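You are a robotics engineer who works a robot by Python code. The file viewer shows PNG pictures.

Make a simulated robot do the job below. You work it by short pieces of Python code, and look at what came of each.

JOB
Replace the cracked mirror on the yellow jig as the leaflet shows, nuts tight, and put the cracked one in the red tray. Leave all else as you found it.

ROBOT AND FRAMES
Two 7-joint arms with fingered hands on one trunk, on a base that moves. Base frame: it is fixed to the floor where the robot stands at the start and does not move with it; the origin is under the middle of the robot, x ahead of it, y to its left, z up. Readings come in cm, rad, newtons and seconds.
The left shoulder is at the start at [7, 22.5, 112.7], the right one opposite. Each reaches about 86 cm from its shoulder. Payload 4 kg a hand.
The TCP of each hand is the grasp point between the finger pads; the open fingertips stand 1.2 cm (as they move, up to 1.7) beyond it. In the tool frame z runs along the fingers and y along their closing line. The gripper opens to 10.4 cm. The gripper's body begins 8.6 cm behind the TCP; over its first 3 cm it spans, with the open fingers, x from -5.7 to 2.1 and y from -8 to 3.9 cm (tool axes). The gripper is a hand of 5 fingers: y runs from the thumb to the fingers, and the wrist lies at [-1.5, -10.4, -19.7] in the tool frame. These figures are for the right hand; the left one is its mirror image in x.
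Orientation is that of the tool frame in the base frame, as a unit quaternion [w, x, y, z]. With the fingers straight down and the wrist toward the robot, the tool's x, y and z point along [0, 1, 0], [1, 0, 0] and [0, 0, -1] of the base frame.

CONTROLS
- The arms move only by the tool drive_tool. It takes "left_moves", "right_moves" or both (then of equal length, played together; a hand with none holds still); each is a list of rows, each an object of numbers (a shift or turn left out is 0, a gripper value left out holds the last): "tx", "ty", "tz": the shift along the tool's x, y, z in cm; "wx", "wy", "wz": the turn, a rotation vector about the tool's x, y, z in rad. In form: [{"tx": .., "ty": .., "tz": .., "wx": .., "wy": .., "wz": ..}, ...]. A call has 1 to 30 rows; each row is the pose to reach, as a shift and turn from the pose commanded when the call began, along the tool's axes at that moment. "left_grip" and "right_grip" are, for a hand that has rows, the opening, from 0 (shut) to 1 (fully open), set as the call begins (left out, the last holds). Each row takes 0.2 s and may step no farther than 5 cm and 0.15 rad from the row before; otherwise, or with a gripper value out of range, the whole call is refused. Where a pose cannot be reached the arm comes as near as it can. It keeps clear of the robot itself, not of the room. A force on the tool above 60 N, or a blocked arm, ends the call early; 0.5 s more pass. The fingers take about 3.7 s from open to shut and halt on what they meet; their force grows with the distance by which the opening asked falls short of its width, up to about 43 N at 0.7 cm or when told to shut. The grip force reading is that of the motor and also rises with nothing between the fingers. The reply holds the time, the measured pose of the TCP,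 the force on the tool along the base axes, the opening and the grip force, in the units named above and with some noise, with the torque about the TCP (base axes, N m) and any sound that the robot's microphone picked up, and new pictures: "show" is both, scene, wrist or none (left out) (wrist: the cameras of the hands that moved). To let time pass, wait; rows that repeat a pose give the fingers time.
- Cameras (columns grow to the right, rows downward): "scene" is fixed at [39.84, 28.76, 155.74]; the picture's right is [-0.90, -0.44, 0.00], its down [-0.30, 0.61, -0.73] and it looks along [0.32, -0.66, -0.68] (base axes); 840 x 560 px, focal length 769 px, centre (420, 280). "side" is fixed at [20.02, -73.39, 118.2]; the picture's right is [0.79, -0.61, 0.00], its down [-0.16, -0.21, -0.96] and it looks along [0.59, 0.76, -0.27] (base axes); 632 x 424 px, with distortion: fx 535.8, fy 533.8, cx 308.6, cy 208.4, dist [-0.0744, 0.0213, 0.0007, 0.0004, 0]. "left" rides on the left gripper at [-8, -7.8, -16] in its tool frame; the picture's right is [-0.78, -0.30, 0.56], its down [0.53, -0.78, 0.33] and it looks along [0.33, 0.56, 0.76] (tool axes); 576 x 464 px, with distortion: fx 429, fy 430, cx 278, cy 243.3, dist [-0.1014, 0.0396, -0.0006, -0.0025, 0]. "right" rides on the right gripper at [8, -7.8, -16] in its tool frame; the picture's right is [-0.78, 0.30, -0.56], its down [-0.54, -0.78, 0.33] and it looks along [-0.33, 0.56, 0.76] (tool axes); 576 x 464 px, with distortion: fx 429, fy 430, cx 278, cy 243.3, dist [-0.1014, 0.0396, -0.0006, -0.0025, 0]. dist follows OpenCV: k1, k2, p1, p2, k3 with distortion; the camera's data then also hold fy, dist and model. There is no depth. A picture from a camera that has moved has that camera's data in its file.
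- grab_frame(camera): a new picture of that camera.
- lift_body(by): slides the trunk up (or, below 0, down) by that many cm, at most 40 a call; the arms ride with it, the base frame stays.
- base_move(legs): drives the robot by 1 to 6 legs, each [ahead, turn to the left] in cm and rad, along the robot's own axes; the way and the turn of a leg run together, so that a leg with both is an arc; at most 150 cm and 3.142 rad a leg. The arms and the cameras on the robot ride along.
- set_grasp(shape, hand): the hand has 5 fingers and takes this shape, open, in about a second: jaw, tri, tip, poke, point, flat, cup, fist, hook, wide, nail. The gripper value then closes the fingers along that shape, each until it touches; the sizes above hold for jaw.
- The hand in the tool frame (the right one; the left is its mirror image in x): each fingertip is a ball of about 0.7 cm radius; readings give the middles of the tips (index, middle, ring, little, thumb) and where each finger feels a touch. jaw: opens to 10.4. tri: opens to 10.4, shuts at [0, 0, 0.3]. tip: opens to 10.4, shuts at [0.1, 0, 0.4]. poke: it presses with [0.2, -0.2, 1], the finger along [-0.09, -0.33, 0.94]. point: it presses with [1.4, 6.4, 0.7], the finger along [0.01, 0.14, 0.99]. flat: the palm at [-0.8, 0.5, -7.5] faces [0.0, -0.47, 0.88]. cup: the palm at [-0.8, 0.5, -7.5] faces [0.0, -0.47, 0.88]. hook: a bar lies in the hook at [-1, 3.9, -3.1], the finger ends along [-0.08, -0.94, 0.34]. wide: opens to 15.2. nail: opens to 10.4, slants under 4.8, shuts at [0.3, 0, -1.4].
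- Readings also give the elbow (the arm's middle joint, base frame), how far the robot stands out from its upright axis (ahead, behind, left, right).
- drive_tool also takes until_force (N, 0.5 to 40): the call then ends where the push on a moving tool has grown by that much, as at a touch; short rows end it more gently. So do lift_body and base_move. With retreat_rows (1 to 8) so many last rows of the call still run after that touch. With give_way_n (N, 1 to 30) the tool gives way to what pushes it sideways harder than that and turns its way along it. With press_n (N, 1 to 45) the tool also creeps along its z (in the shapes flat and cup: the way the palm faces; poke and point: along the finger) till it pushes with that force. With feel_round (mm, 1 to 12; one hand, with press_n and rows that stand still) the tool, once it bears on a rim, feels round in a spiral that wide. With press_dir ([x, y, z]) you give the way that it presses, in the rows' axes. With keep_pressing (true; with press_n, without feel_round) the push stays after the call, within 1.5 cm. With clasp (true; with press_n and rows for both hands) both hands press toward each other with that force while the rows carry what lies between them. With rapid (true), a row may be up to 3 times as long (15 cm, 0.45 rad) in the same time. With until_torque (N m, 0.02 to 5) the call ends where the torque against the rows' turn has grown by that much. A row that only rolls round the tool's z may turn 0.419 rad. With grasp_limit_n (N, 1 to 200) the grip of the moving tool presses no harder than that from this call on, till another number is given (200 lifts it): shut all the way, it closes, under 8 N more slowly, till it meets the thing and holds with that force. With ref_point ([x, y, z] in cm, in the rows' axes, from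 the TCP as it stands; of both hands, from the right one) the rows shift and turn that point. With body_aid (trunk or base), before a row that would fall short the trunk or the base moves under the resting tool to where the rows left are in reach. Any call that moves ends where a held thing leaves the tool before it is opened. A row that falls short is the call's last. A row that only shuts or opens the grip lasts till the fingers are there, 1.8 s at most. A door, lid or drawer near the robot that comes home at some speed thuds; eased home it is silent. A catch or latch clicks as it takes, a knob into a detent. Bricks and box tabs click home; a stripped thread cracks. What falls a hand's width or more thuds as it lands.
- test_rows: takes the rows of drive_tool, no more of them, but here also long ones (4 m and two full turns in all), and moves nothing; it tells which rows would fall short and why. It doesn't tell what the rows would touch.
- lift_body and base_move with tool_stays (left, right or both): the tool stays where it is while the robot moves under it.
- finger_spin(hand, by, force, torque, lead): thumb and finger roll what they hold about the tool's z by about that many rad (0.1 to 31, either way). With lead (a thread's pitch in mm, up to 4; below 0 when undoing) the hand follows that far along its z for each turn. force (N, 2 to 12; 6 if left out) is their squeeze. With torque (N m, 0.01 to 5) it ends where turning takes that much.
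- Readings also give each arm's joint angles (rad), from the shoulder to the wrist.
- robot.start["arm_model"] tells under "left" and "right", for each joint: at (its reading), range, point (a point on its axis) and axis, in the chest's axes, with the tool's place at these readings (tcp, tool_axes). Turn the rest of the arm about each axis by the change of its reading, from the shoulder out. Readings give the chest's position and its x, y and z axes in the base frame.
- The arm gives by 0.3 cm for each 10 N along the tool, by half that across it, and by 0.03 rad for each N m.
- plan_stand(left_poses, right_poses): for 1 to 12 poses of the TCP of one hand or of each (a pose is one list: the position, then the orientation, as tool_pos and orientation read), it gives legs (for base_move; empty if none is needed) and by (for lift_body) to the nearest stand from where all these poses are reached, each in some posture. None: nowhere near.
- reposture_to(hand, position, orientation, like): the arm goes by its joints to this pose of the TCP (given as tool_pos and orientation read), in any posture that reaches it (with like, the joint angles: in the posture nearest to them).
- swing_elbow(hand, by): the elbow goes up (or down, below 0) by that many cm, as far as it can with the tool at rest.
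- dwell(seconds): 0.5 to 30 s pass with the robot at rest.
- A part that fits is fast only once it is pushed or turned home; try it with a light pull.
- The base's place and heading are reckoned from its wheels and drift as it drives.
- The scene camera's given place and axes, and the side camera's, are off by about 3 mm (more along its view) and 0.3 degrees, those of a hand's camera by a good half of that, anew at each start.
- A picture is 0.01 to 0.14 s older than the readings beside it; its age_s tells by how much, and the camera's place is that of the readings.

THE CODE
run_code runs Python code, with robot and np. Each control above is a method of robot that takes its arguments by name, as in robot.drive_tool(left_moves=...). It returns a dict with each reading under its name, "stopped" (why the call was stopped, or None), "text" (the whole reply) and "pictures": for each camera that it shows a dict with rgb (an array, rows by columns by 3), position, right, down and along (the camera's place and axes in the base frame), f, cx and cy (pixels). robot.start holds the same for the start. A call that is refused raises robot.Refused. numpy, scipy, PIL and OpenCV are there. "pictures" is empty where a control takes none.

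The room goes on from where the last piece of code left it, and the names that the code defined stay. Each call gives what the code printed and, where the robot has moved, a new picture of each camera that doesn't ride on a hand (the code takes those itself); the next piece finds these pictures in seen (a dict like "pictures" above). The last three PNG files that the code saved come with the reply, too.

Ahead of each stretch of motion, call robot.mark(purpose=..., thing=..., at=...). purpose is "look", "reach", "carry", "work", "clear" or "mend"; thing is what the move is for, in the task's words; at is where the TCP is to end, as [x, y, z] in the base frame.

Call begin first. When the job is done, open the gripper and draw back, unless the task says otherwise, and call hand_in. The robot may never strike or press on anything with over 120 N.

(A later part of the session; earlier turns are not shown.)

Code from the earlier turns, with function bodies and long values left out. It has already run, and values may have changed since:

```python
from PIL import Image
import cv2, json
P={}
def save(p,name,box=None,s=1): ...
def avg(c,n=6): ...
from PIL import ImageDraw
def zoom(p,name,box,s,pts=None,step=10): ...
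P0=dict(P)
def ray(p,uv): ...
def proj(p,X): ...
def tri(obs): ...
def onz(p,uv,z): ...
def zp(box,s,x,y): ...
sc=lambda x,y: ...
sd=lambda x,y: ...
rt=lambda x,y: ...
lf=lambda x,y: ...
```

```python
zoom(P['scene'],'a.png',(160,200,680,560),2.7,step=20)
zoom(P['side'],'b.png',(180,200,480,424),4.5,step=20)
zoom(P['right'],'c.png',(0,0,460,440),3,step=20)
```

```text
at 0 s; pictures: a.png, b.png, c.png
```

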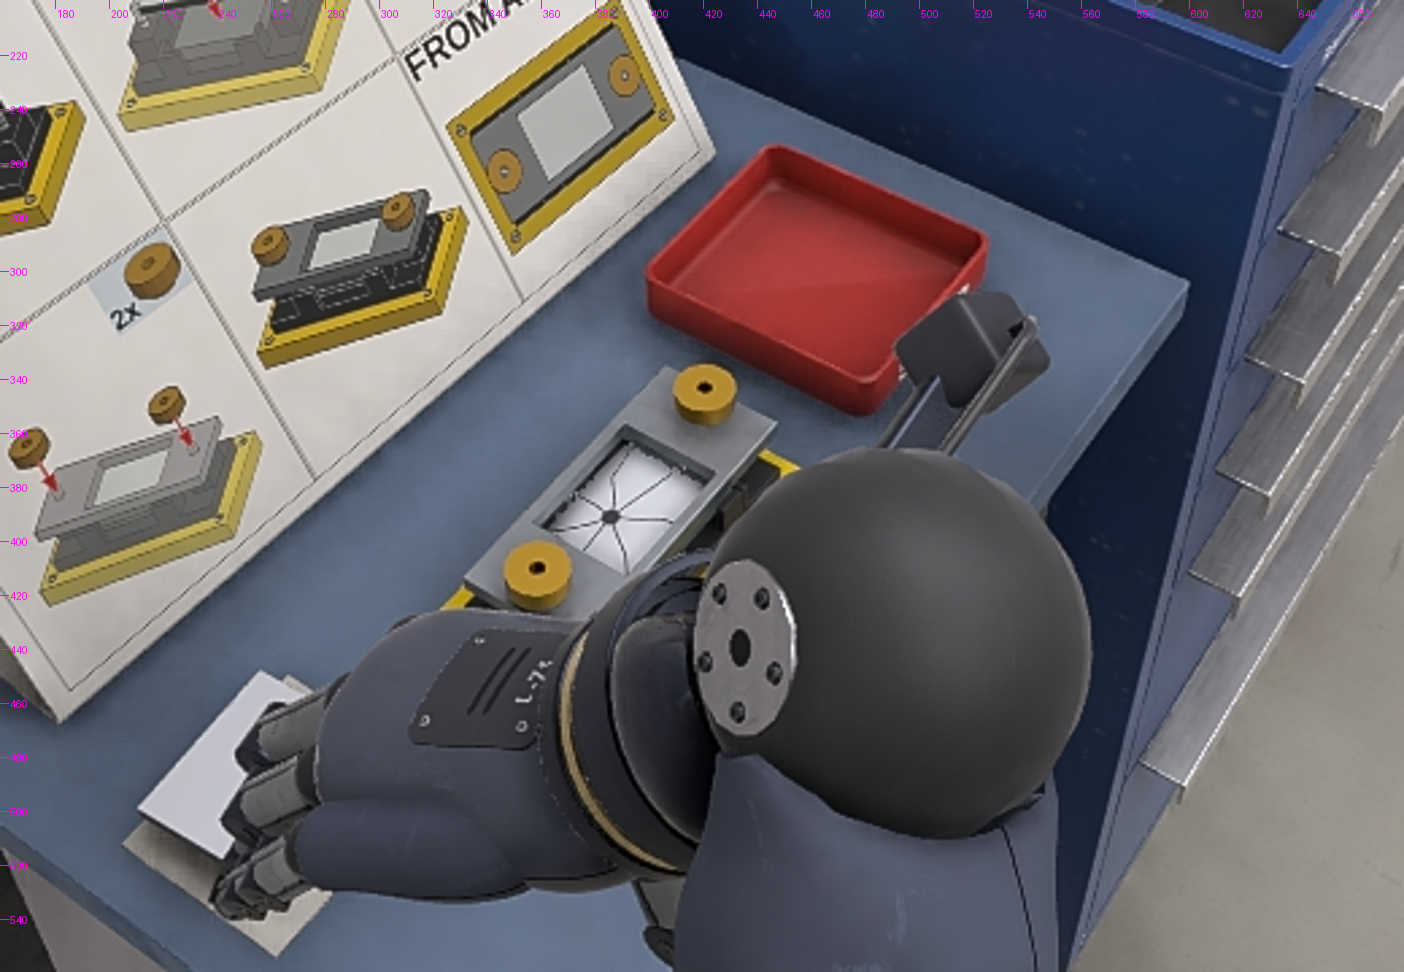

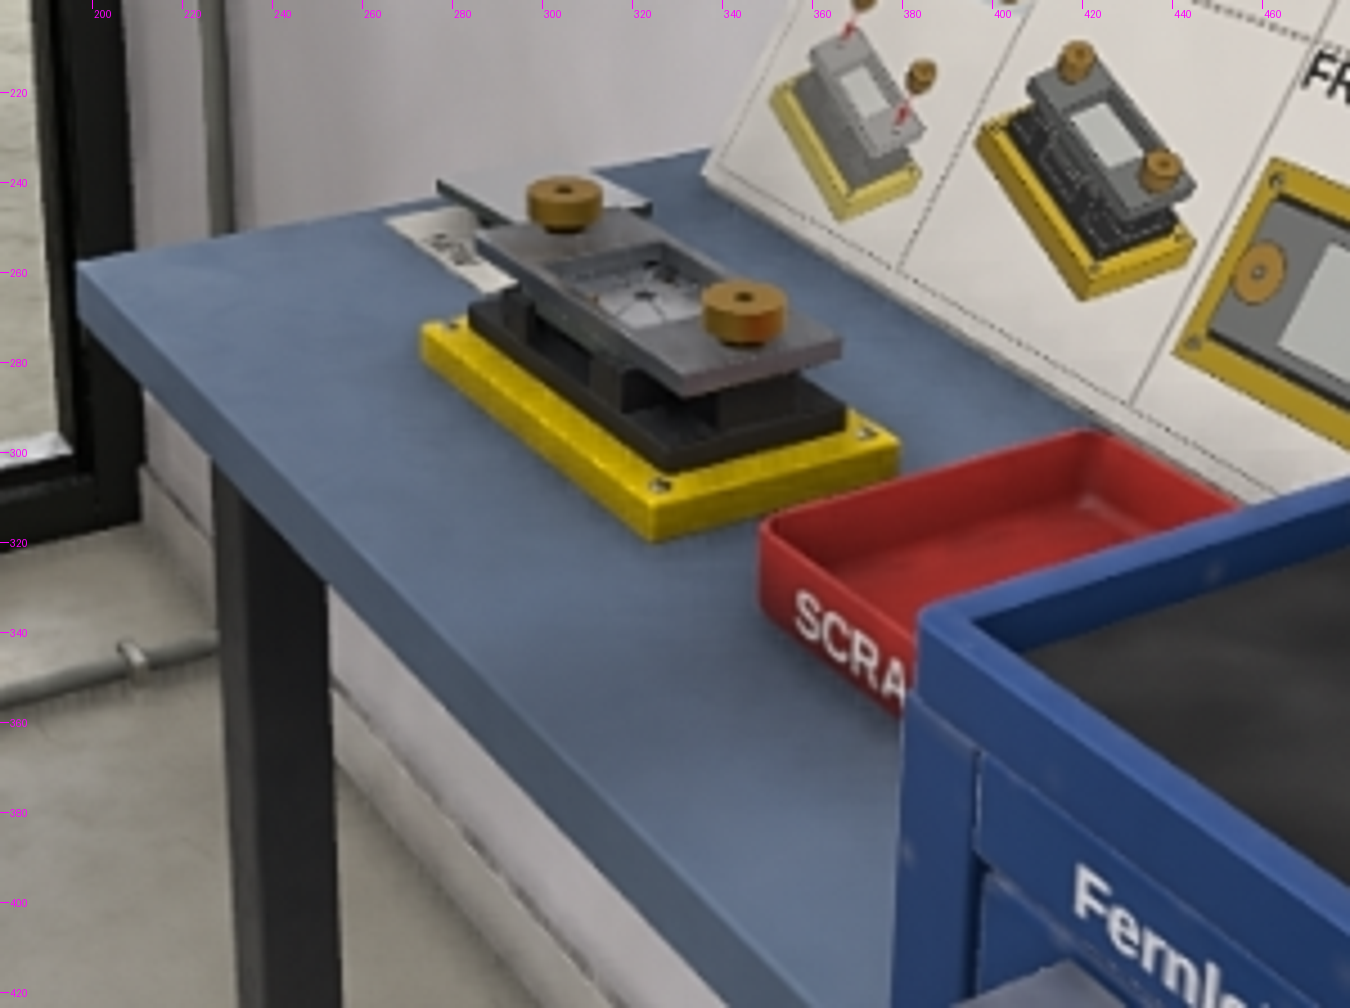

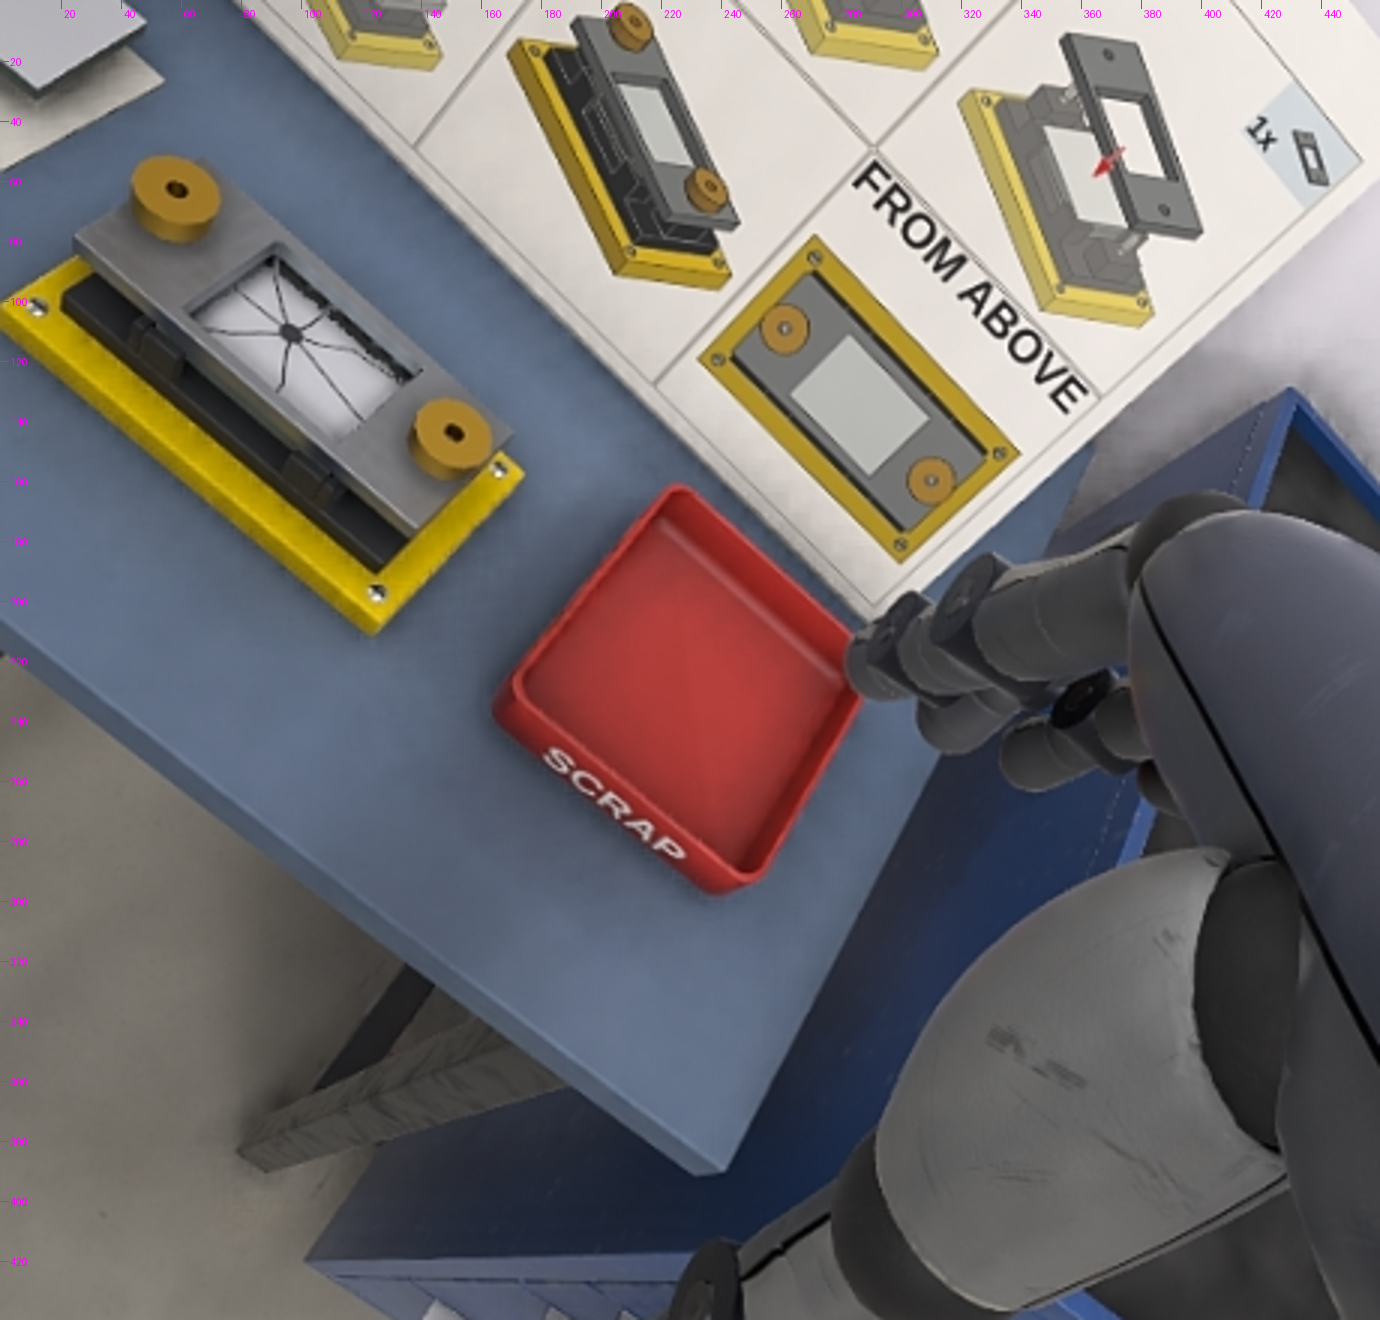

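```python
from scipy.spatial.transform import Rotation as Rot
from scipy.optimize import least_squares
def Z(c,box,s): return lambda x,y:(c,zp(box,s,x,y))
sc=Z('scene',(310,320),8); sd=Z('side',(255,225),9); rt=Z('right',(0,30),6); lf=Z('left',(330,60),5)
sc2=Z('scene',(160,200),2.7); sd2=Z('side',(180,200),4.5); rt2=Z('right',(0,0),3); lf2=Z('left',(0,0),2)
sc3=Z('scene',(0,30),3); sd3=Z('side',(340,90),5); rt3=Z('right',(0,0),2)
OBS={
'nutL':[sc(392,722),sd(453,154),rt(353,199),lf(1017,240)],
'nutR':[sc(888,187),sd(812,369),rt(908,686)],
'plNR':[sc(1103,290),sd(694,528),rt(836,877)],
'plFR':[sc(772,122),sd(1009,451),rt(1029,682)],
'plNL':[sd(277,243),rt(148,290),lf(1040,491)],
'plFL':[sc(175,750),rt(405,135),lf(859,206)],
'winFR':[sc(652,294),rt(848,558)],
'winNR':[sc(922,438),rt(675,706),sd(590,435)],
'winFL':[sc(378,588),rt(557,302),sd(650,258),lf(1122,102)],
'scrNR':[sd(646,745),rt(753,1004)],
'scrFR':[sd(1056,640),rt(997,758)],
'scrNL':[sd(227,425),rt(74,435),lf(1070,655)],
'newFR':[sc2(261,670),lf(407,288),sd(628,182),rt2(146,19)],
'newFL':[sc2(138,808),lf(79,497)],
'newNL':[lf(186,719),sd(199,134)],
'newNR':[lf(541,509),rt2(37,88)],
'cardNL':[sc2(276,957),lf(188,868),sd(92,216)],
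'cardFL':[sc2(121,845),lf(77,542)],
'cardFR':[lf(498,309),rt2(165,79),sc2(288,675)],
'cardNR':[lf(664,641),sd(299,363)],
'tabNR':[sc2(1189,284),rt2(724,1170)],
'tabNL':[sd2(77,265),lf2(778,742)],
'lfBL':[sc2(70,690),lf(118,228),sd2(716,174)],
'lfB1':[sc2(316,480),rt2(414,147),sd2(899,271),lf2(961,69)],
'lfB2':[sc2(523,301),rt2(654,384),sd2(1130,404)],
'lfBR':[sc2(701,151),rt2(872,605)],
'lfTR':[sc3(985,52),sd3(1364,149),rt3(961,78)],
'lfTRi':[sc3(1003,131),sd3(1277,253),rt2(1362,160)],
'lfTL':[sc3(38,567),sd3(337,32)],
'lfn1':[sc2(504,171),rt2(785,328),sd3(598,853)],
'lfn2':[sc2(624,76),rt2(931,480),sd3(832,964)],
'trNL':[sc2(866,386),rt2(514,688),sd2(762,523)],
'trFL':[sc2(647,270),rt2(678,486),sd2(1092,430)],
'trNR':[sc2(988,240),rt2(752,881)],
'cabNL':[sc2(1290,68),sd2(920,612)],
'cabFL':[sc3(1030,243),rt2(1291,386)][1:],
}
OBS.pop('cabFL')
cams=['scene','side','left','right']
def adj(p,d):
    q=dict(p);R0=np.array([p['right'],p['down'],p['along']]).T
    R=R0@Rot.from_rotvec(d[3:6]).as_matrix()
    q['position']=p['position']+R0@d[:3];q['right'],q['down'],q['along']=R.T
    return q
names=list(OBS)
X0=np.array([tri([(P0[c],uv) for c,uv in OBS[n]])[0] for n in names])
sig={'scene':[.2,.2,.4,.004,.004,.004],'side':[.2,.2,.4,.004,.004,.004],'left':[.12,.12,.22,.0025,.0025,.0025],'right':[.12,.12,.22,.0025,.0025,.0025]}
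def res(x):
    D={c:x[6*i:6*i+6] for i,c in enumerate(cams)};X=x[24:].reshape(-1,3)
    Q={c:adj(P0[c],D[c]) for c in cams}
    r=[D[c]/sig[c] for c in cams]
    for n,Xi in zip(names,X):
        for c,uv in OBS[n]: r.append((proj(Q[c],Xi)[0]-uv)/0.4)
    return np.concatenate(r)
s=least_squares(res,np.r_[np.zeros(24),X0.ravel()],loss='soft_l1',f_scale=2,x_scale='jac')
D={c:s.x[6*i:6*i+6] for i,c in enumerate(cams)}
W=dict(zip(names,s.x[24:].reshape(-1,3)))
np.set_printoptions(suppress=True,precision=3,linewidth=150)
print(D, np.sqrt(np.mean(s.fun[24:]**2))*.4)
cov=np.linalg.inv(s.jac.T@s.jac);print(np.sqrt(np.diag(cov))[24:30])
for n in names: print(n,W[n].round(2))
```

```text
{'scene': array([ 0.048,  0.164,  0.042, -0.004, -0.001, -0.002]), 'side': array([ 0.07 ,  0.011, -0.279, -0.   ,  0.003, -0.002]), 'left': array([ 0.022, -0.063, -0.168,  0.001,  0.001,  0.   ]), 'right': array([-0.06 , -0.048, -0.057, -0.   , -0.002,  0.001])} 0.2317975922591572
[0.156 0.111 0.191 0.152 0.115 0.189]
nutL [ 66.9 -12.   91.2]
nutR [ 65.22 -23.1   91.21]
plNR [ 62.27 -23.89  89.72]
plFR [ 67.89 -24.68  89.75]
plNL [ 64.29 -10.43  89.68]
plFL [ 69.9  -11.3   89.67]
winFR [ 67.91 -21.03  89.72]
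winNR [ 63.3  -20.3   89.75]
winFL [ 68.84 -14.81  89.66]
scrNR [ 61.37 -23.89  86.4 ]
scrFR [ 68.65 -25.02  86.44]
scrNL [ 63.44 -10.06  86.38]
newFR [75.98 -5.62 86.96]
newFL [76.51  1.42 86.94]
newNL [70.91  1.73 86.91]
newNR [70.41 -5.21 86.93]
cardNL [69.39  3.31 85.06]
cardFL [77.18  2.17 85.02]
cardFR [75.81 -6.83 85.12]
cardNR [68.05 -5.68 85.05]
tabNR [ 49.88 -44.37  85.  ]
tabNL [57.68  6.99 84.73]
lfBL [82.62 -1.96 85.96]
lfB1 [ 79.97 -15.11  86.08]
lfB2 [ 77.25 -28.32  86.18]
lfBR [ 74.42 -41.33  86.24]
lfTR [ 88.84 -45.22 111.63]
lfTRi [ 87.48 -44.05 108.98]
lfTL [ 97.17  -3.85 111.6 ]
lfn1 [ 79.55 -31.16  91.07]
lfn2 [ 77.81 -39.74  91.07]
trNL [ 60.42 -29.37  87.61]
trFL [ 72.09 -31.08  87.8 ]
trNR [ 58.82 -40.15  87.79]
cabNL [ 48.05 -47.11  96.97]
at 0 s; pictures: none, as the robot has not moved
```

```python
r=robot.grab_frame(camera='side'); print(r.keys()); print(r['text'])
YAW=np.radians(-8.6)
C=np.array([66.06,-17.55,0]); A=np.array([np.cos(YAW),np.sin(YAW),0]); U=np.array([-np.sin(YAW),np.cos(YAW),0])
def J(a,u,z): return C+a*A+u*U+np.array([0,0,z])
def toJ(X): d=np.array(X)-C; return np.array([d@A,d@U,d[2]]).round(2)
R0=np.array([[0,1,0],[1,0,0],[0,0,-1.]]).T
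def Rd(yaw,pitch=0): return Rot.from_euler('z',yaw).as_matrix()@Rot.from_euler('y',pitch).as_matrix()@R0
def q2R(q): return Rot.from_quat([q[1],q[2],q[3],q[0]]).as_matrix()
def R2q(R): x,y,z,w=Rot.from_matrix(R).as_quat(); return [w,x,y,z]
for n in names: print(n,toJ(W[n]))
def pose(p,R): return [float(v) for v in list(p)+R2q(R)]
rp=[pose(J(0,-5.6,91),Rd(YAW)),pose(J(0,5.6,91),Rd(YAW)),pose(J(0,0,89.2),Rd(YAW)),pose([73.45,-1.92,87.1],Rd(np.radians(-4))),pose(J(2,-18,86.3),Rd(YAW)),pose(J(-7.5,-10,86.3),Rd(YAW)),pose(J(-5.5,13,86.3),Rd(YAW)),pose(J(0,0,99),Rd(YAW))]
lp=[pose(J(0,0,89.7),Rd(YAW)),pose(J(0,0,97),Rd(YAW)),pose(J(0,5.6,91),Rd(YAW)),pose(J(-5,12,86.3),Rd(YAW))]
print(robot.plan_stand(left_poses=lp,right_poses=rp)['text'])
print(robot.plan_stand(right_poses=rp)['text'])
def row(p0,Ra,p,R):
    t=Ra.T@(np.array(p)-p0); w=Rot.from_matrix(Ra.T@R).as_rotvec()
    return dict(tx=float(t[0]),ty=float(t[1]),tz=float(t[2]),wx=float(w[0]),wy=float(w[1]),wz=float(w[2]))
S=robot.start
for h,ps in (('right',rp),('left',lp)):
    p0=np.array(S[h+'_tool_pos']);Ra=q2R(S[h+'_orientation'])
    for q in ps:
        print(h,np.round(q[:3],1),robot.test_rows(**{h+'_moves':[row(p0,Ra,q[:3],q2R(q[3:]))]})['text'])
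```

```text
dict_keys(['stopped', 'text', 'taken', 'pictures'])
taken
nutL [-0.    5.62 91.2 ]
nutR [ 0.   -5.61 91.21]
plNR [-2.8  -6.83 89.72]
plFR [ 2.87 -6.77 89.75]
plNL [-2.81  6.77 89.68]
plFL [ 2.86  6.76 89.67]
winFR [ 2.35 -3.16 89.72]
winNR [-2.32 -3.13 89.75]
winFL [ 2.33  3.12 89.66]
scrNR [-3.69 -6.97 86.4 ]
scrFR [ 3.68 -7.   86.44]
scrNL [-3.71  7.01 86.38]
newFR [ 8.02 13.27 86.96]
newFL [ 7.5  20.32 86.94]
newNL [ 1.91 19.79 86.91]
newNR [ 2.46 12.85 86.93]
cardNL [ 0.17 21.12 85.06]
cardFL [ 8.05 21.16 85.02]
cardFR [ 8.04 12.06 85.12]
cardNR [ 0.19 12.04 85.05]
tabNR [-11.98 -28.94  85.  ]
tabNL [-11.95  23.01  84.73]
lfBL [14.04 17.89 85.96]
lfB1 [13.39  4.5  86.08]
lfB2 [12.67 -8.98 86.18]
lfBR [ 11.82 -22.27  86.24]
lfTR [ 26.66 -23.95 111.63]
lfTRi [ 25.14 -23.   108.98]
lfTL [ 28.71  18.19 111.6 ]
lfn1 [ 15.37 -11.44  91.07]
lfn2 [ 14.93 -20.18  91.07]
trNL [ -3.81 -12.53  87.61]
trFL [  7.99 -12.47  87.8 ]
trNR [ -3.78 -23.43  87.79]
cabNL [-13.39 -31.92  96.97]
legs: [[15.0, 0.0]]
by: 0.0
legs: [[0.0, 0.785], [10.61, 0.0], [0.0, -0.785]]
by: 0.0
right [ 65.2 -23.1  91. ] every row is in reach
right fingertips at the last pose, as now bent (base frame): [[71.1, -23.4, 90.9], [70.9, -25.0, 90.8], [70.7, -26.7, 91.2], [70.3, -28.2, 93.0], [59.4, -22.2, 90.9]]
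right [ 66.9 -12.   91. ] right hand would fall short: row 1 (row 1: joint 1, 2 at its end (1 is at the shoulder); short by 6.6 cm and 0.035 rad; another posture of the arm reaches the last pose; with body_aid the robot looks for a place from which the rows are in reach)
right fingertips at the last pose, as now bent (base frame): [[72.8, -12.3, 90.9], [72.6, -14.0, 90.8], [72.4, -15.7, 91.2], [71.9, -17.1, 93.1], [61.1, -11.1, 91.0]]
right [ 66.1 -17.6  89.2] right hand would fall short: row 1 (row 1: joint 1, 2 at its end (1 is at the shoulder); short by 2.9 cm and 0.017 rad; another posture of the arm reaches the last pose; with body_aid the robot looks for a place from which the rows are in reach)
right fingertips at the last pose, as now bent (base frame): [[71.9, -17.8, 89.1], [71.8, -19.5, 89.0], [71.5, -21.2, 89.4], [71.1, -22.6, 91.3], [60.3, -16.7, 89.2]]
right [73.4 -1.9 87.1] right hand would fall short: row 1 (row 1: joint 1, 2 at its end (1 is at the shoulder); short by 18.8 cm and 0.017 rad; another posture of the arm reaches the last pose; with body_aid the robot looks for a place from which the rows are in reach)
right fingertips at the last pose, as now bent (base frame): [[79.3, -1.7, 87.0], [79.3, -3.4, 86.9], [79.2, -5.1, 87.3], [78.9, -6.6, 89.2], [67.6, -1.5, 87.1]]
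right [ 65.3 -35.6  86.3] every row is in reach
right fingertips at the last pose, as now bent (base frame): [[71.2, -35.9, 86.1], [71.1, -37.6, 86.0], [70.8, -39.3, 86.4], [70.4, -40.7, 88.3], [59.6, -34.8, 86.2]]
right [ 57.1 -26.3  86.3] every row is in reach
right fingertips at the last pose, as now bent (base frame): [[63.0, -26.6, 86.1], [62.9, -28.3, 86.0], [62.6, -30.0, 86.4], [62.2, -31.4, 88.3], [51.4, -25.4, 86.2]]
right [62.6 -3.9 86.3] right hand would fall short: row 1 (row 1: joint 1, 2 at its end (1 is at the shoulder); short by 12.3 cm and 0.052 rad; another posture of the arm reaches the last pose; with body_aid the robot looks for a place from which the rows are in reach)
right fingertips at the last pose, as now bent (base frame): [[68.4, -4.1, 86.2], [68.3, -5.8, 86.1], [68.0, -7.5, 86.5], [67.6, -9.0, 88.4], [56.8, -3.0, 86.3]]
right [ 66.1 -17.6  99. ] every row is in reach
right fingertips at the last pose, as now bent (base frame): [[71.9, -17.8, 98.9], [71.8, -19.5, 98.8], [71.5, -21.2, 99.2], [71.1, -22.7, 101.1], [60.3, -16.7, 99.0]]
left [ 66.1 -17.6  89.7] every row is in reach
left fingertips at the last pose, as now bent (base frame): [[71.7, -19.0, 89.5], [72.1, -17.3, 89.4], [72.4, -15.7, 89.8], [72.4, -14.2, 91.7], [60.3, -16.7, 89.6]]
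left [ 66.1 -17.6  97. ] every row is in reach
left fingertips at the last pose, as now bent (base frame): [[71.7, -19.0, 96.8], [72.1, -17.4, 96.7], [72.4, -15.7, 97.1], [72.4, -14.2, 99.0], [60.2, -16.7, 96.9]]
left [ 66.9 -12.   91. ] every row is in reach
left fingertips at the last pose, as now bent (base frame): [[72.6, -13.5, 90.8], [72.9, -11.8, 90.7], [73.3, -10.2, 91.1], [73.2, -8.6, 93.0], [61.1, -11.1, 90.9]]
left [62.9 -4.9 86.3] every row is in reach
left fingertips at the last pose, as now bent (base frame): [[68.6, -6.4, 86.1], [68.9, -4.7, 86.0], [69.3, -3.1, 86.4], [69.2, -1.5, 88.3], [57.1, -4.1, 86.2]]
at 0 s; pictures: scene, side
```

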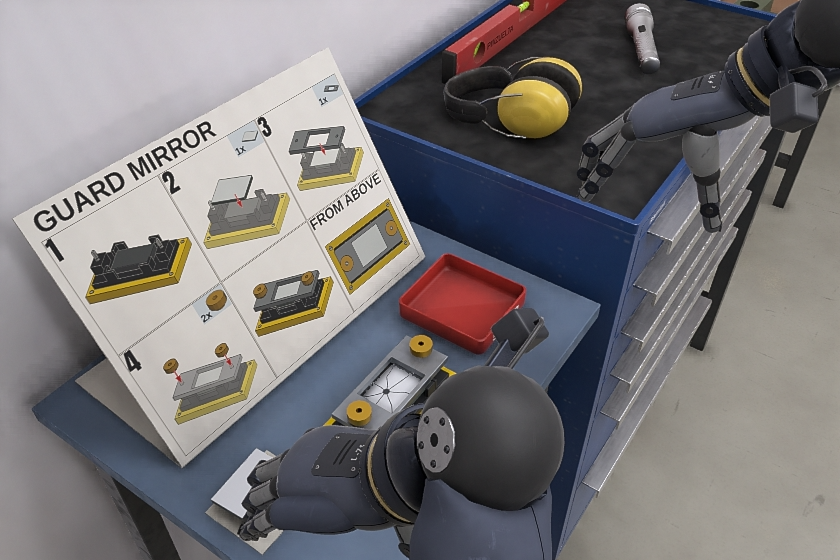

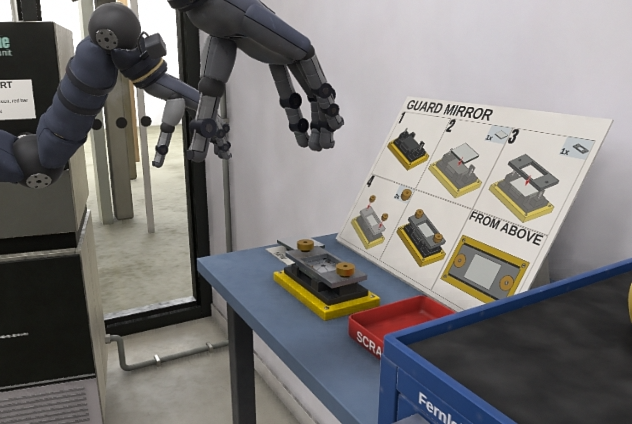

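```python
AM=robot.start['arm_model']
def fk(h,q,chest=np.array([-0.0,0.0,112.6])):
    m=AM[h];R=np.eye(3);t=np.zeros(3);pts=[]
    for i in range(7):
        ax=np.array(m['axis'][i]);ax/=np.linalg.norm(ax);p=np.array(m['point'][i])
        pts.append(R@p+t+chest)
        Ri=Rot.from_rotvec(ax*(q[i]-m['at'][i])).as_matrix()
        t=t+R@(p-Ri@p);R=R@Ri
    return R@np.array(m['tcp'])+t+chest,R@np.array(m['tool_axes']).T,np.array(pts)
def ik(h,p,R,q0,chest=np.array([0,0,112.6]),wm=0.3):
    rg=np.array(AM[h]['range']);mid=rg.mean(1);hw=(rg[:,1]-rg[:,0])/2
    def f(q):
        pp,RR,_=fk(h,q,chest)
        return np.r_[pp-p,30*Rot.from_matrix(R.T@RR).as_rotvec(),wm*((q-mid)/hw)**5]
    s=least_squares(f,np.clip(q0,rg[:,0]+.01,rg[:,1]-.01),bounds=(rg[:,0],rg[:,1]))
    return s.x,np.linalg.norm(s.fun[:6])
qr=np.array([1.2,0.5,1.2,1.2,0,-1,-0.3])
for dx in (0,6,12):
    print('dx',dx)
    ch=np.array([dx,0,112.6])
    for q in rp:
        x,e=ik('right',np.array(q[:3]),q2R(q[3:]),np.array([1.2,0.6,1.5,1.2,0.5,-1,0.5]),ch)
        print('R',np.round(q[:3],1),x.round(2),round(e,2),fk('right',x,ch)[2][3].round(0))
    for q in lp+[pose([73.45,-1.92,87.1],Rd(np.radians(-4))),pose(J(2,-18,86.3),Rd(YAW))]:
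        x,e=ik('left',np.array(q[:3]),q2R(q[3:]),np.array(S['left_joint angles']),ch)
        print('L',np.round(q[:3],1),x.round(2),round(e,2),fk('left',x,ch)[2][3].round(0))
```

```text
dx 0
R [ 65.2 -23.1  91. ] [ 1.47  0.77 -1.48  1.59  0.95 -1.24  1.05] 0.0 [ 32. -44. 110.]
R [ 66.9 -12.   91. ] [ 1.53  0.49 -1.56  1.45  0.94 -1.29  1.21] 0.0 [ 37. -36. 111.]
R [ 66.1 -17.6  89.2] [ 1.45  0.63 -1.51  1.53  0.9  -1.25  1.14] 0.0 [ 35. -40. 109.]
R [73.4 -1.9 87.1] [ 1.41  0.08 -1.45  0.88  0.86 -1.15  0.97] 0.0 [ 40. -23. 108.]
R [ 65.3 -35.6  86.3] [ 1.22  0.96 -1.25  1.48  0.95 -1.07  0.74] 0.0 [ 26. -48. 106.]
R [ 57.1 -26.3  86.3] [ 1.3   1.   -1.43  1.91  0.82 -1.23  1.16] 0.0 [ 26. -49. 108.]
R [62.6 -3.9 86.3] [ 1.48  0.34 -1.64  1.52  0.84 -1.34  1.45] 0.0 [ 39. -32. 109.]
R [ 66.1 -17.6  99. ] [ 1.72  0.63 -1.6   1.52  1.12 -1.31  1.1 ] 0.0 [ 35. -40. 117.]
L [ 66.1 -17.6  89.7] [ 1.5  -0.31 -1.55  0.7   0.97 -1.14  0.98] 0.01 [ 38.  11. 110.]
L [ 66.1 -17.6  97. ] [ 1.65 -0.31 -1.55  0.7   1.12 -1.21  0.94] 0.01 [ 38.  11. 115.]
L [ 66.9 -12.   91. ] [ 1.51 -0.11 -1.53  0.93  0.97 -1.19  1.  ] 0.0 [ 40.  17. 111.]
L [62.9 -4.9 86.3] [ 1.4   0.17 -1.53  1.36  0.82 -1.24  1.14] 0.0 [ 39.  26. 107.]
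L [73.4 -1.9 87.1] [ 1.42  0.   -1.46  0.79  0.92 -1.07  0.83] 0.0 [ 40.  21. 108.]
L [ 65.3 -35.6  86.3] [ 1.4  -0.4  -1.57  0.77  0.79 -1.    1.21] 11.37 [ 36.   8. 108.]
dx 6
R [ 65.2 -23.1  91. ] [ 1.5   0.9  -1.53  1.85  0.93 -1.29  1.19] 0.0 [ 35. -47. 111.]
R [ 66.9 -12.   91. ] [ 1.59  0.59 -1.65  1.73  0.94 -1.35  1.38] 0.0 [ 42. -39. 113.]
R [ 66.1 -17.6  89.2] [ 1.49  0.75 -1.58  1.8   0.88 -1.31  1.3 ] 0.0 [ 38. -43. 111.]
R [73.4 -1.9 87.1] [ 1.43  0.23 -1.53  1.26  0.84 -1.26  1.2 ] 0.0 [ 45. -28. 108.]
R [ 65.3 -35.6  86.3] [ 1.17  1.12 -1.26  1.74  0.92 -1.1   0.87] 0.0 [ 28. -51. 107.]
R [ 57.1 -26.3  86.3] [ 1.28  1.12 -1.45  2.13  0.77 -1.28  1.27] 0.0 [ 28. -51. 108.]
R [62.6 -3.9 86.3] [ 1.54  0.39 -1.74  1.76  0.86 -1.41  1.64] 0.0 [ 44. -33. 111.]
R [ 66.1 -17.6  99. ] [ 1.78  0.74 -1.66  1.79  1.13 -1.36  1.25] 0.0 [ 38. -43. 118.]
L [ 66.1 -17.6  89.7] [ 1.5  -0.18 -1.57  1.09  0.9  -1.29  1.22] 0.0 [ 45.  15. 110.]
L [ 66.1 -17.6  97. ] [ 1.68 -0.18 -1.59  1.09  1.09 -1.32  1.19] 0.0 [ 45.  15. 116.]
L [ 66.9 -12.   91. ] [ 1.54 -0.01 -1.59  1.27  0.94 -1.29  1.22] 0.0 [ 46.  20. 112.]
L [62.9 -4.9 86.3] [ 1.45  0.23 -1.63  1.61  0.82 -1.31  1.35] 0.0 [ 45.  28. 109.]
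L [73.4 -1.9 87.1] [ 1.41  0.16 -1.49  1.2   0.85 -1.21  1.06] 0.0 [ 45.  26. 107.]
L [ 65.3 -35.6  86.3] [ 1.39 -0.4  -1.57  0.9   0.76 -1.12  1.3 ] 9.43 [ 42.   8. 107.]
dx 12
R [ 65.2 -23.1  91. ] [ 1.52  1.01 -1.58  2.09  0.91 -1.34  1.31] 0.0 [ 38. -49. 112.]
R [ 66.9 -12.   91. ] [ 1.65  0.66 -1.72  1.97  0.94 -1.4   1.55] 0.0 [ 46. -41. 114.]
R [ 66.1 -17.6  89.2] [ 1.54  0.83 -1.65  2.04  0.86 -1.38  1.45] 0.0 [ 43. -46. 112.]
R [73.4 -1.9 87.1] [ 1.49  0.32 -1.64  1.55  0.86 -1.33  1.41] 0.0 [ 51. -31. 110.]
R [ 65.3 -35.6  86.3] [ 1.09  1.27 -1.23  1.97  0.88 -1.11  0.97] 0.0 [ 29. -53. 108.]
R [ 57.1 -26.3  86.3] [ 1.24  1.24 -1.46  2.34  0.72 -1.33  1.36] 0.0 [ 31. -53. 109.]
R [62.6 -3.9 86.3] [ 0.44 -0.14 -0.53  1.98 -0.32 -1.9   0.53] 0.01 [ 34. -17.  84.]
R [ 66.1 -17.6  99. ] [ 1.86  0.83 -1.72  2.02  1.14 -1.41  1.39] 0.0 [ 42. -45. 119.]
L [ 66.1 -17.6  89.7] [ 1.54 -0.13 -1.63  1.35  0.91 -1.38  1.42] 0.0 [ 51.  16. 111.]
L [ 66.1 -17.6  97. ] [ 1.74 -0.13 -1.64  1.35  1.12 -1.38  1.4 ] 0.0 [ 51.  16. 118.]
L [ 66.9 -12.   91. ] [ 1.6   0.03 -1.67  1.52  0.97 -1.35  1.43] 0.0 [ 52.  22. 114.]
L [62.9 -4.9 86.3] [ 1.52  0.25 -1.72  1.83  0.83 -1.38  1.55] 0.0 [ 51.  29. 111.]
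L [73.4 -1.9 87.1] [ 1.45  0.26 -1.59  1.49  0.84 -1.29  1.28] 0.0 [ 51.  29. 109.]
L [ 65.3 -35.6  86.3] [ 1.37 -0.4  -1.57  1.04  0.72 -1.23  1.39] 8.14 [ 48.   8. 107.]
at 0 s; pictures: none, as the robot has not moved
```

```python
pre=J(-3,-6.5,100)
qg,e=ik('right',pre,Rd(YAW),np.array([1.47,0.77,-1.48,1.59,0.95,-1.24,1.05]));print(qg,e)
qs=np.array(S['right_joint angles'])
for t in np.linspace(0,1,11):
    p,R,pts=fk('right',qs+(qg-qs)*t);print(round(t,1),p.round(1),R[:,2].round(2),pts[3].round(0),pts[5].round(0))
```

```text
[ 1.748  0.84  -1.596  1.704  1.146 -1.325  1.064] 0.00022388551310471898
0.0 [ 45.9 -32.2 110.8] [ 0. -0. -1.] [  9. -51. 130.] [ 35. -34. 131.]
0.1 [ 46.1 -37.4 110.2] [ 0.04  0.09 -0.99] [  7. -53. 126.] [ 35. -39. 129.]
0.2 [ 46.4 -40.9 108.3] [ 0.06  0.19 -0.98] [  6. -54. 122.] [ 35. -43. 127.]
0.3 [ 47.2 -42.3 105.5] [ 0.07  0.28 -0.96] [  7. -55. 117.] [ 35. -46. 124.]
0.4 [ 48.8 -41.8 102.6] [ 0.06  0.35 -0.93] [  8. -55. 114.] [ 37. -46. 121.]
0.5 [ 50.9 -39.7 100. ] [ 0.04  0.4  -0.92] [ 12. -55. 111.] [ 40. -45. 119.]
0.6 [ 53.3 -36.3  98.3] [-0.    0.41 -0.91] [ 15. -54. 109.] [ 43. -43. 117.]
0.7 [ 55.8 -32.4  97.3] [-0.04  0.37 -0.93] [ 20. -53. 109.] [ 46. -38. 117.]
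0.8 [ 58.  -28.6  97.3] [-0.06  0.29 -0.95] [ 24. -51. 110.] [ 49. -34. 117.]
0.9 [ 60.1 -25.5  98.2] [-0.05  0.17 -0.99] [ 27. -48. 113.] [ 50. -28. 118.]
1.0 [ 62.1 -23.5 100. ] [ 0.  0. -1.] [ 30. -46. 117.] [ 52. -23. 120.]
at 0 s; pictures: none, as the robot has not moved
```

```python
robot.mark(purpose='reach',thing='right nut',at=[float(v) for v in J(0,-5.6,91)])
r=robot.set_grasp(shape='tip',hand='right')
print(r['right_fingertips'])
pre=J(-3,-6.5,104)
qg,e=ik('right',pre,Rd(YAW),qg)
r=robot.reposture_to(hand='right',position=[float(v) for v in pre],orientation=[float(v) for v in R2q(Rd(YAW))],like=[float(v) for v in qg])
print(r['text']);L=r
P1=avg('right');zoom(P1,'a.png',(0,0,576,464),2.4,step=20)
```

```text
[[0.02, 5.81, 0.33], [-0.92, -0.26, -4.24], [-2.57, -0.82, -5.06], [-3.64, -1.07, -5.56], [-0.03, -5.92, 0.21]]
t: 5.0
left_tool_pos: [57.18, 5.09, 102.92]
left_orientation: [0.0, 0.707, 0.707, -0.001]
left_force: [0.7, -0.2, -0.7]
left_ft_torque: [0.0, 0.03, -0.01]
left_gripper_width: 10.38
left_grasp_force: 0.0
left_shape: jaw
left_fingertips: [[-0.61, 5.8, 0.39], [0.97, 5.88, 0.39], [2.81, 6.02, 0.0], [4.31, 5.6, -1.87], [-0.01, -5.91, 0.2]]
left_joint angles: [1.175, 0.185, -0.723, 1.756, 0.524, -2.009, 0.838]
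left_elbow: [37.54, 27.03, 101.19]
right_tool_pos: [62.09, -23.54, 104.06]
right_orientation: [-0.001, 0.757, 0.653, 0.0]
right_force: [-0.1, 0.2, 0.6]
right_ft_torque: [0.02, 0.0, -0.01]
right_gripper_width: 10.41
right_grasp_force: 0.1
right_shape: tip
right_fingertips: [[-0.04, 5.84, 0.22], [-0.88, -0.32, -4.82], [-2.54, -0.71, -5.5], [-3.53, -0.94, -6.13], [0.02, -5.98, 0.22]]
right_joint angles: [1.813, 0.824, -1.569, 1.67, 1.21, -1.382, 1.018]
right_elbow: [30.15, -45.61, 118.35]
trunk travel left (down, up): [-62.2, 31.8]
robot x, y, heading: [-0.48, 0.29, 0.0]
stands out: [68.9, 27.0, 34.2, 52.2]
chest position: [-0.08, 0.09, 112.64]
chest axes: [[1.0, 0.0, -0.0001], [0.0, 1.0, 0.0001], [0.0001, -0.0001, 1.0]]
at 5 s; pictures: scene, side, a.png
```

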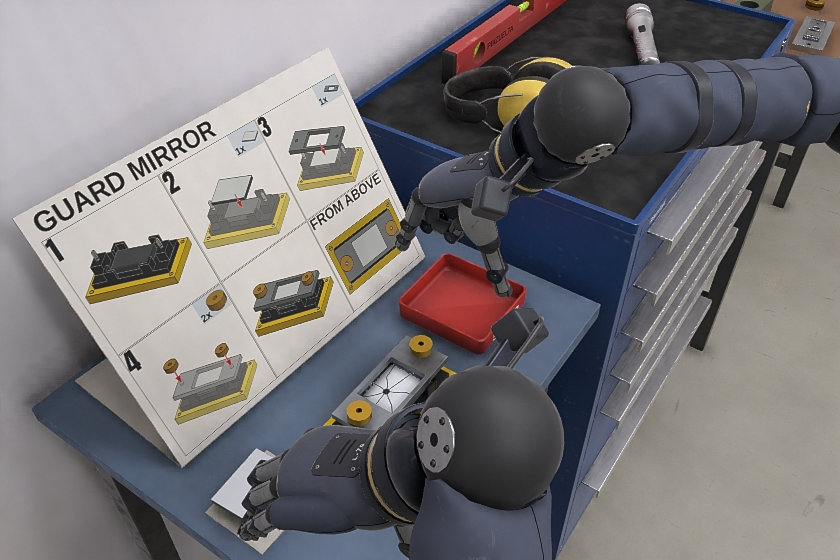

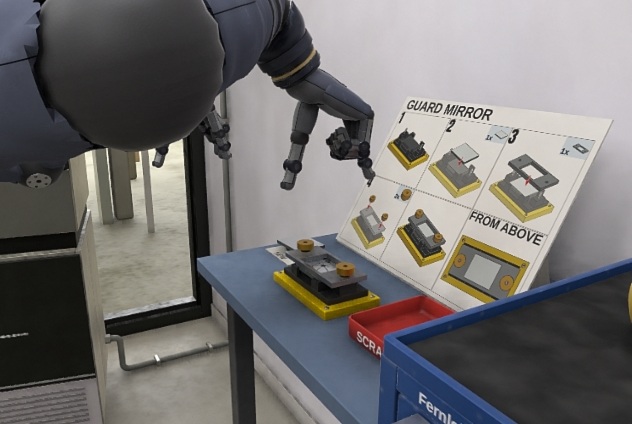

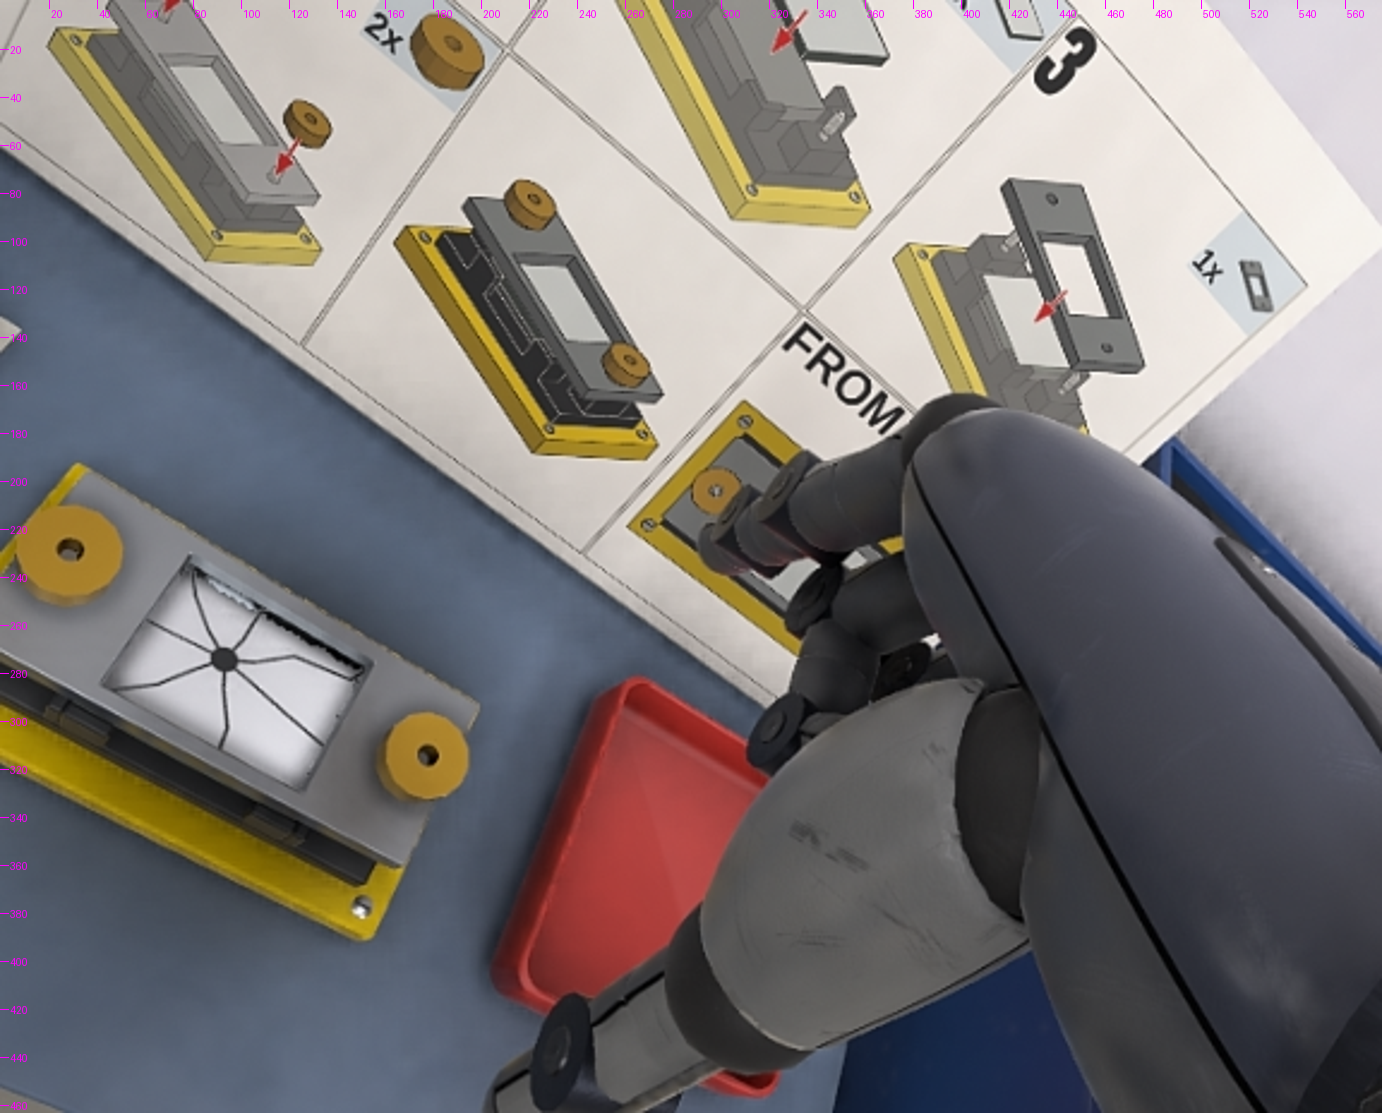

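```python
Q=adj(P1,D['right'])
ks=['nutL','nutR','plNR','plFR','plFL','winFR','winNR','winFL','scrNR']
zoom(P1,'a.png',(0,180,220,400),6,pts=proj(Q,[W[k] for k in ks]))
print({k:v for k,v in P1.items() if k!='rgb'})
print([robot.grab_frame(camera='right')['pictures']['right']['position'] for i in range(4)])
```

```text
{'position': array([ 55.55, -14.36, 120.06]), 'right': array([ 0.177, -0.813,  0.555]), 'down': array([-0.848, -0.412, -0.333]), 'along': array([ 0.499, -0.412, -0.762]), 'f': 429.0, 'cx': 278.0, 'cy': 243.3, 'fy': 430.0, 'dist': array([-0.101,  0.04 , -0.001, -0.003,  0.   ]), 'model': 'radial', 'age_s': 0.034}
[array([ 55.55, -14.36, 120.06]), array([ 55.55, -14.36, 120.06]), array([ 55.55, -14.36, 120.06]), array([ 55.55, -14.36, 120.06])]
at 5 s; pictures: a.png
```

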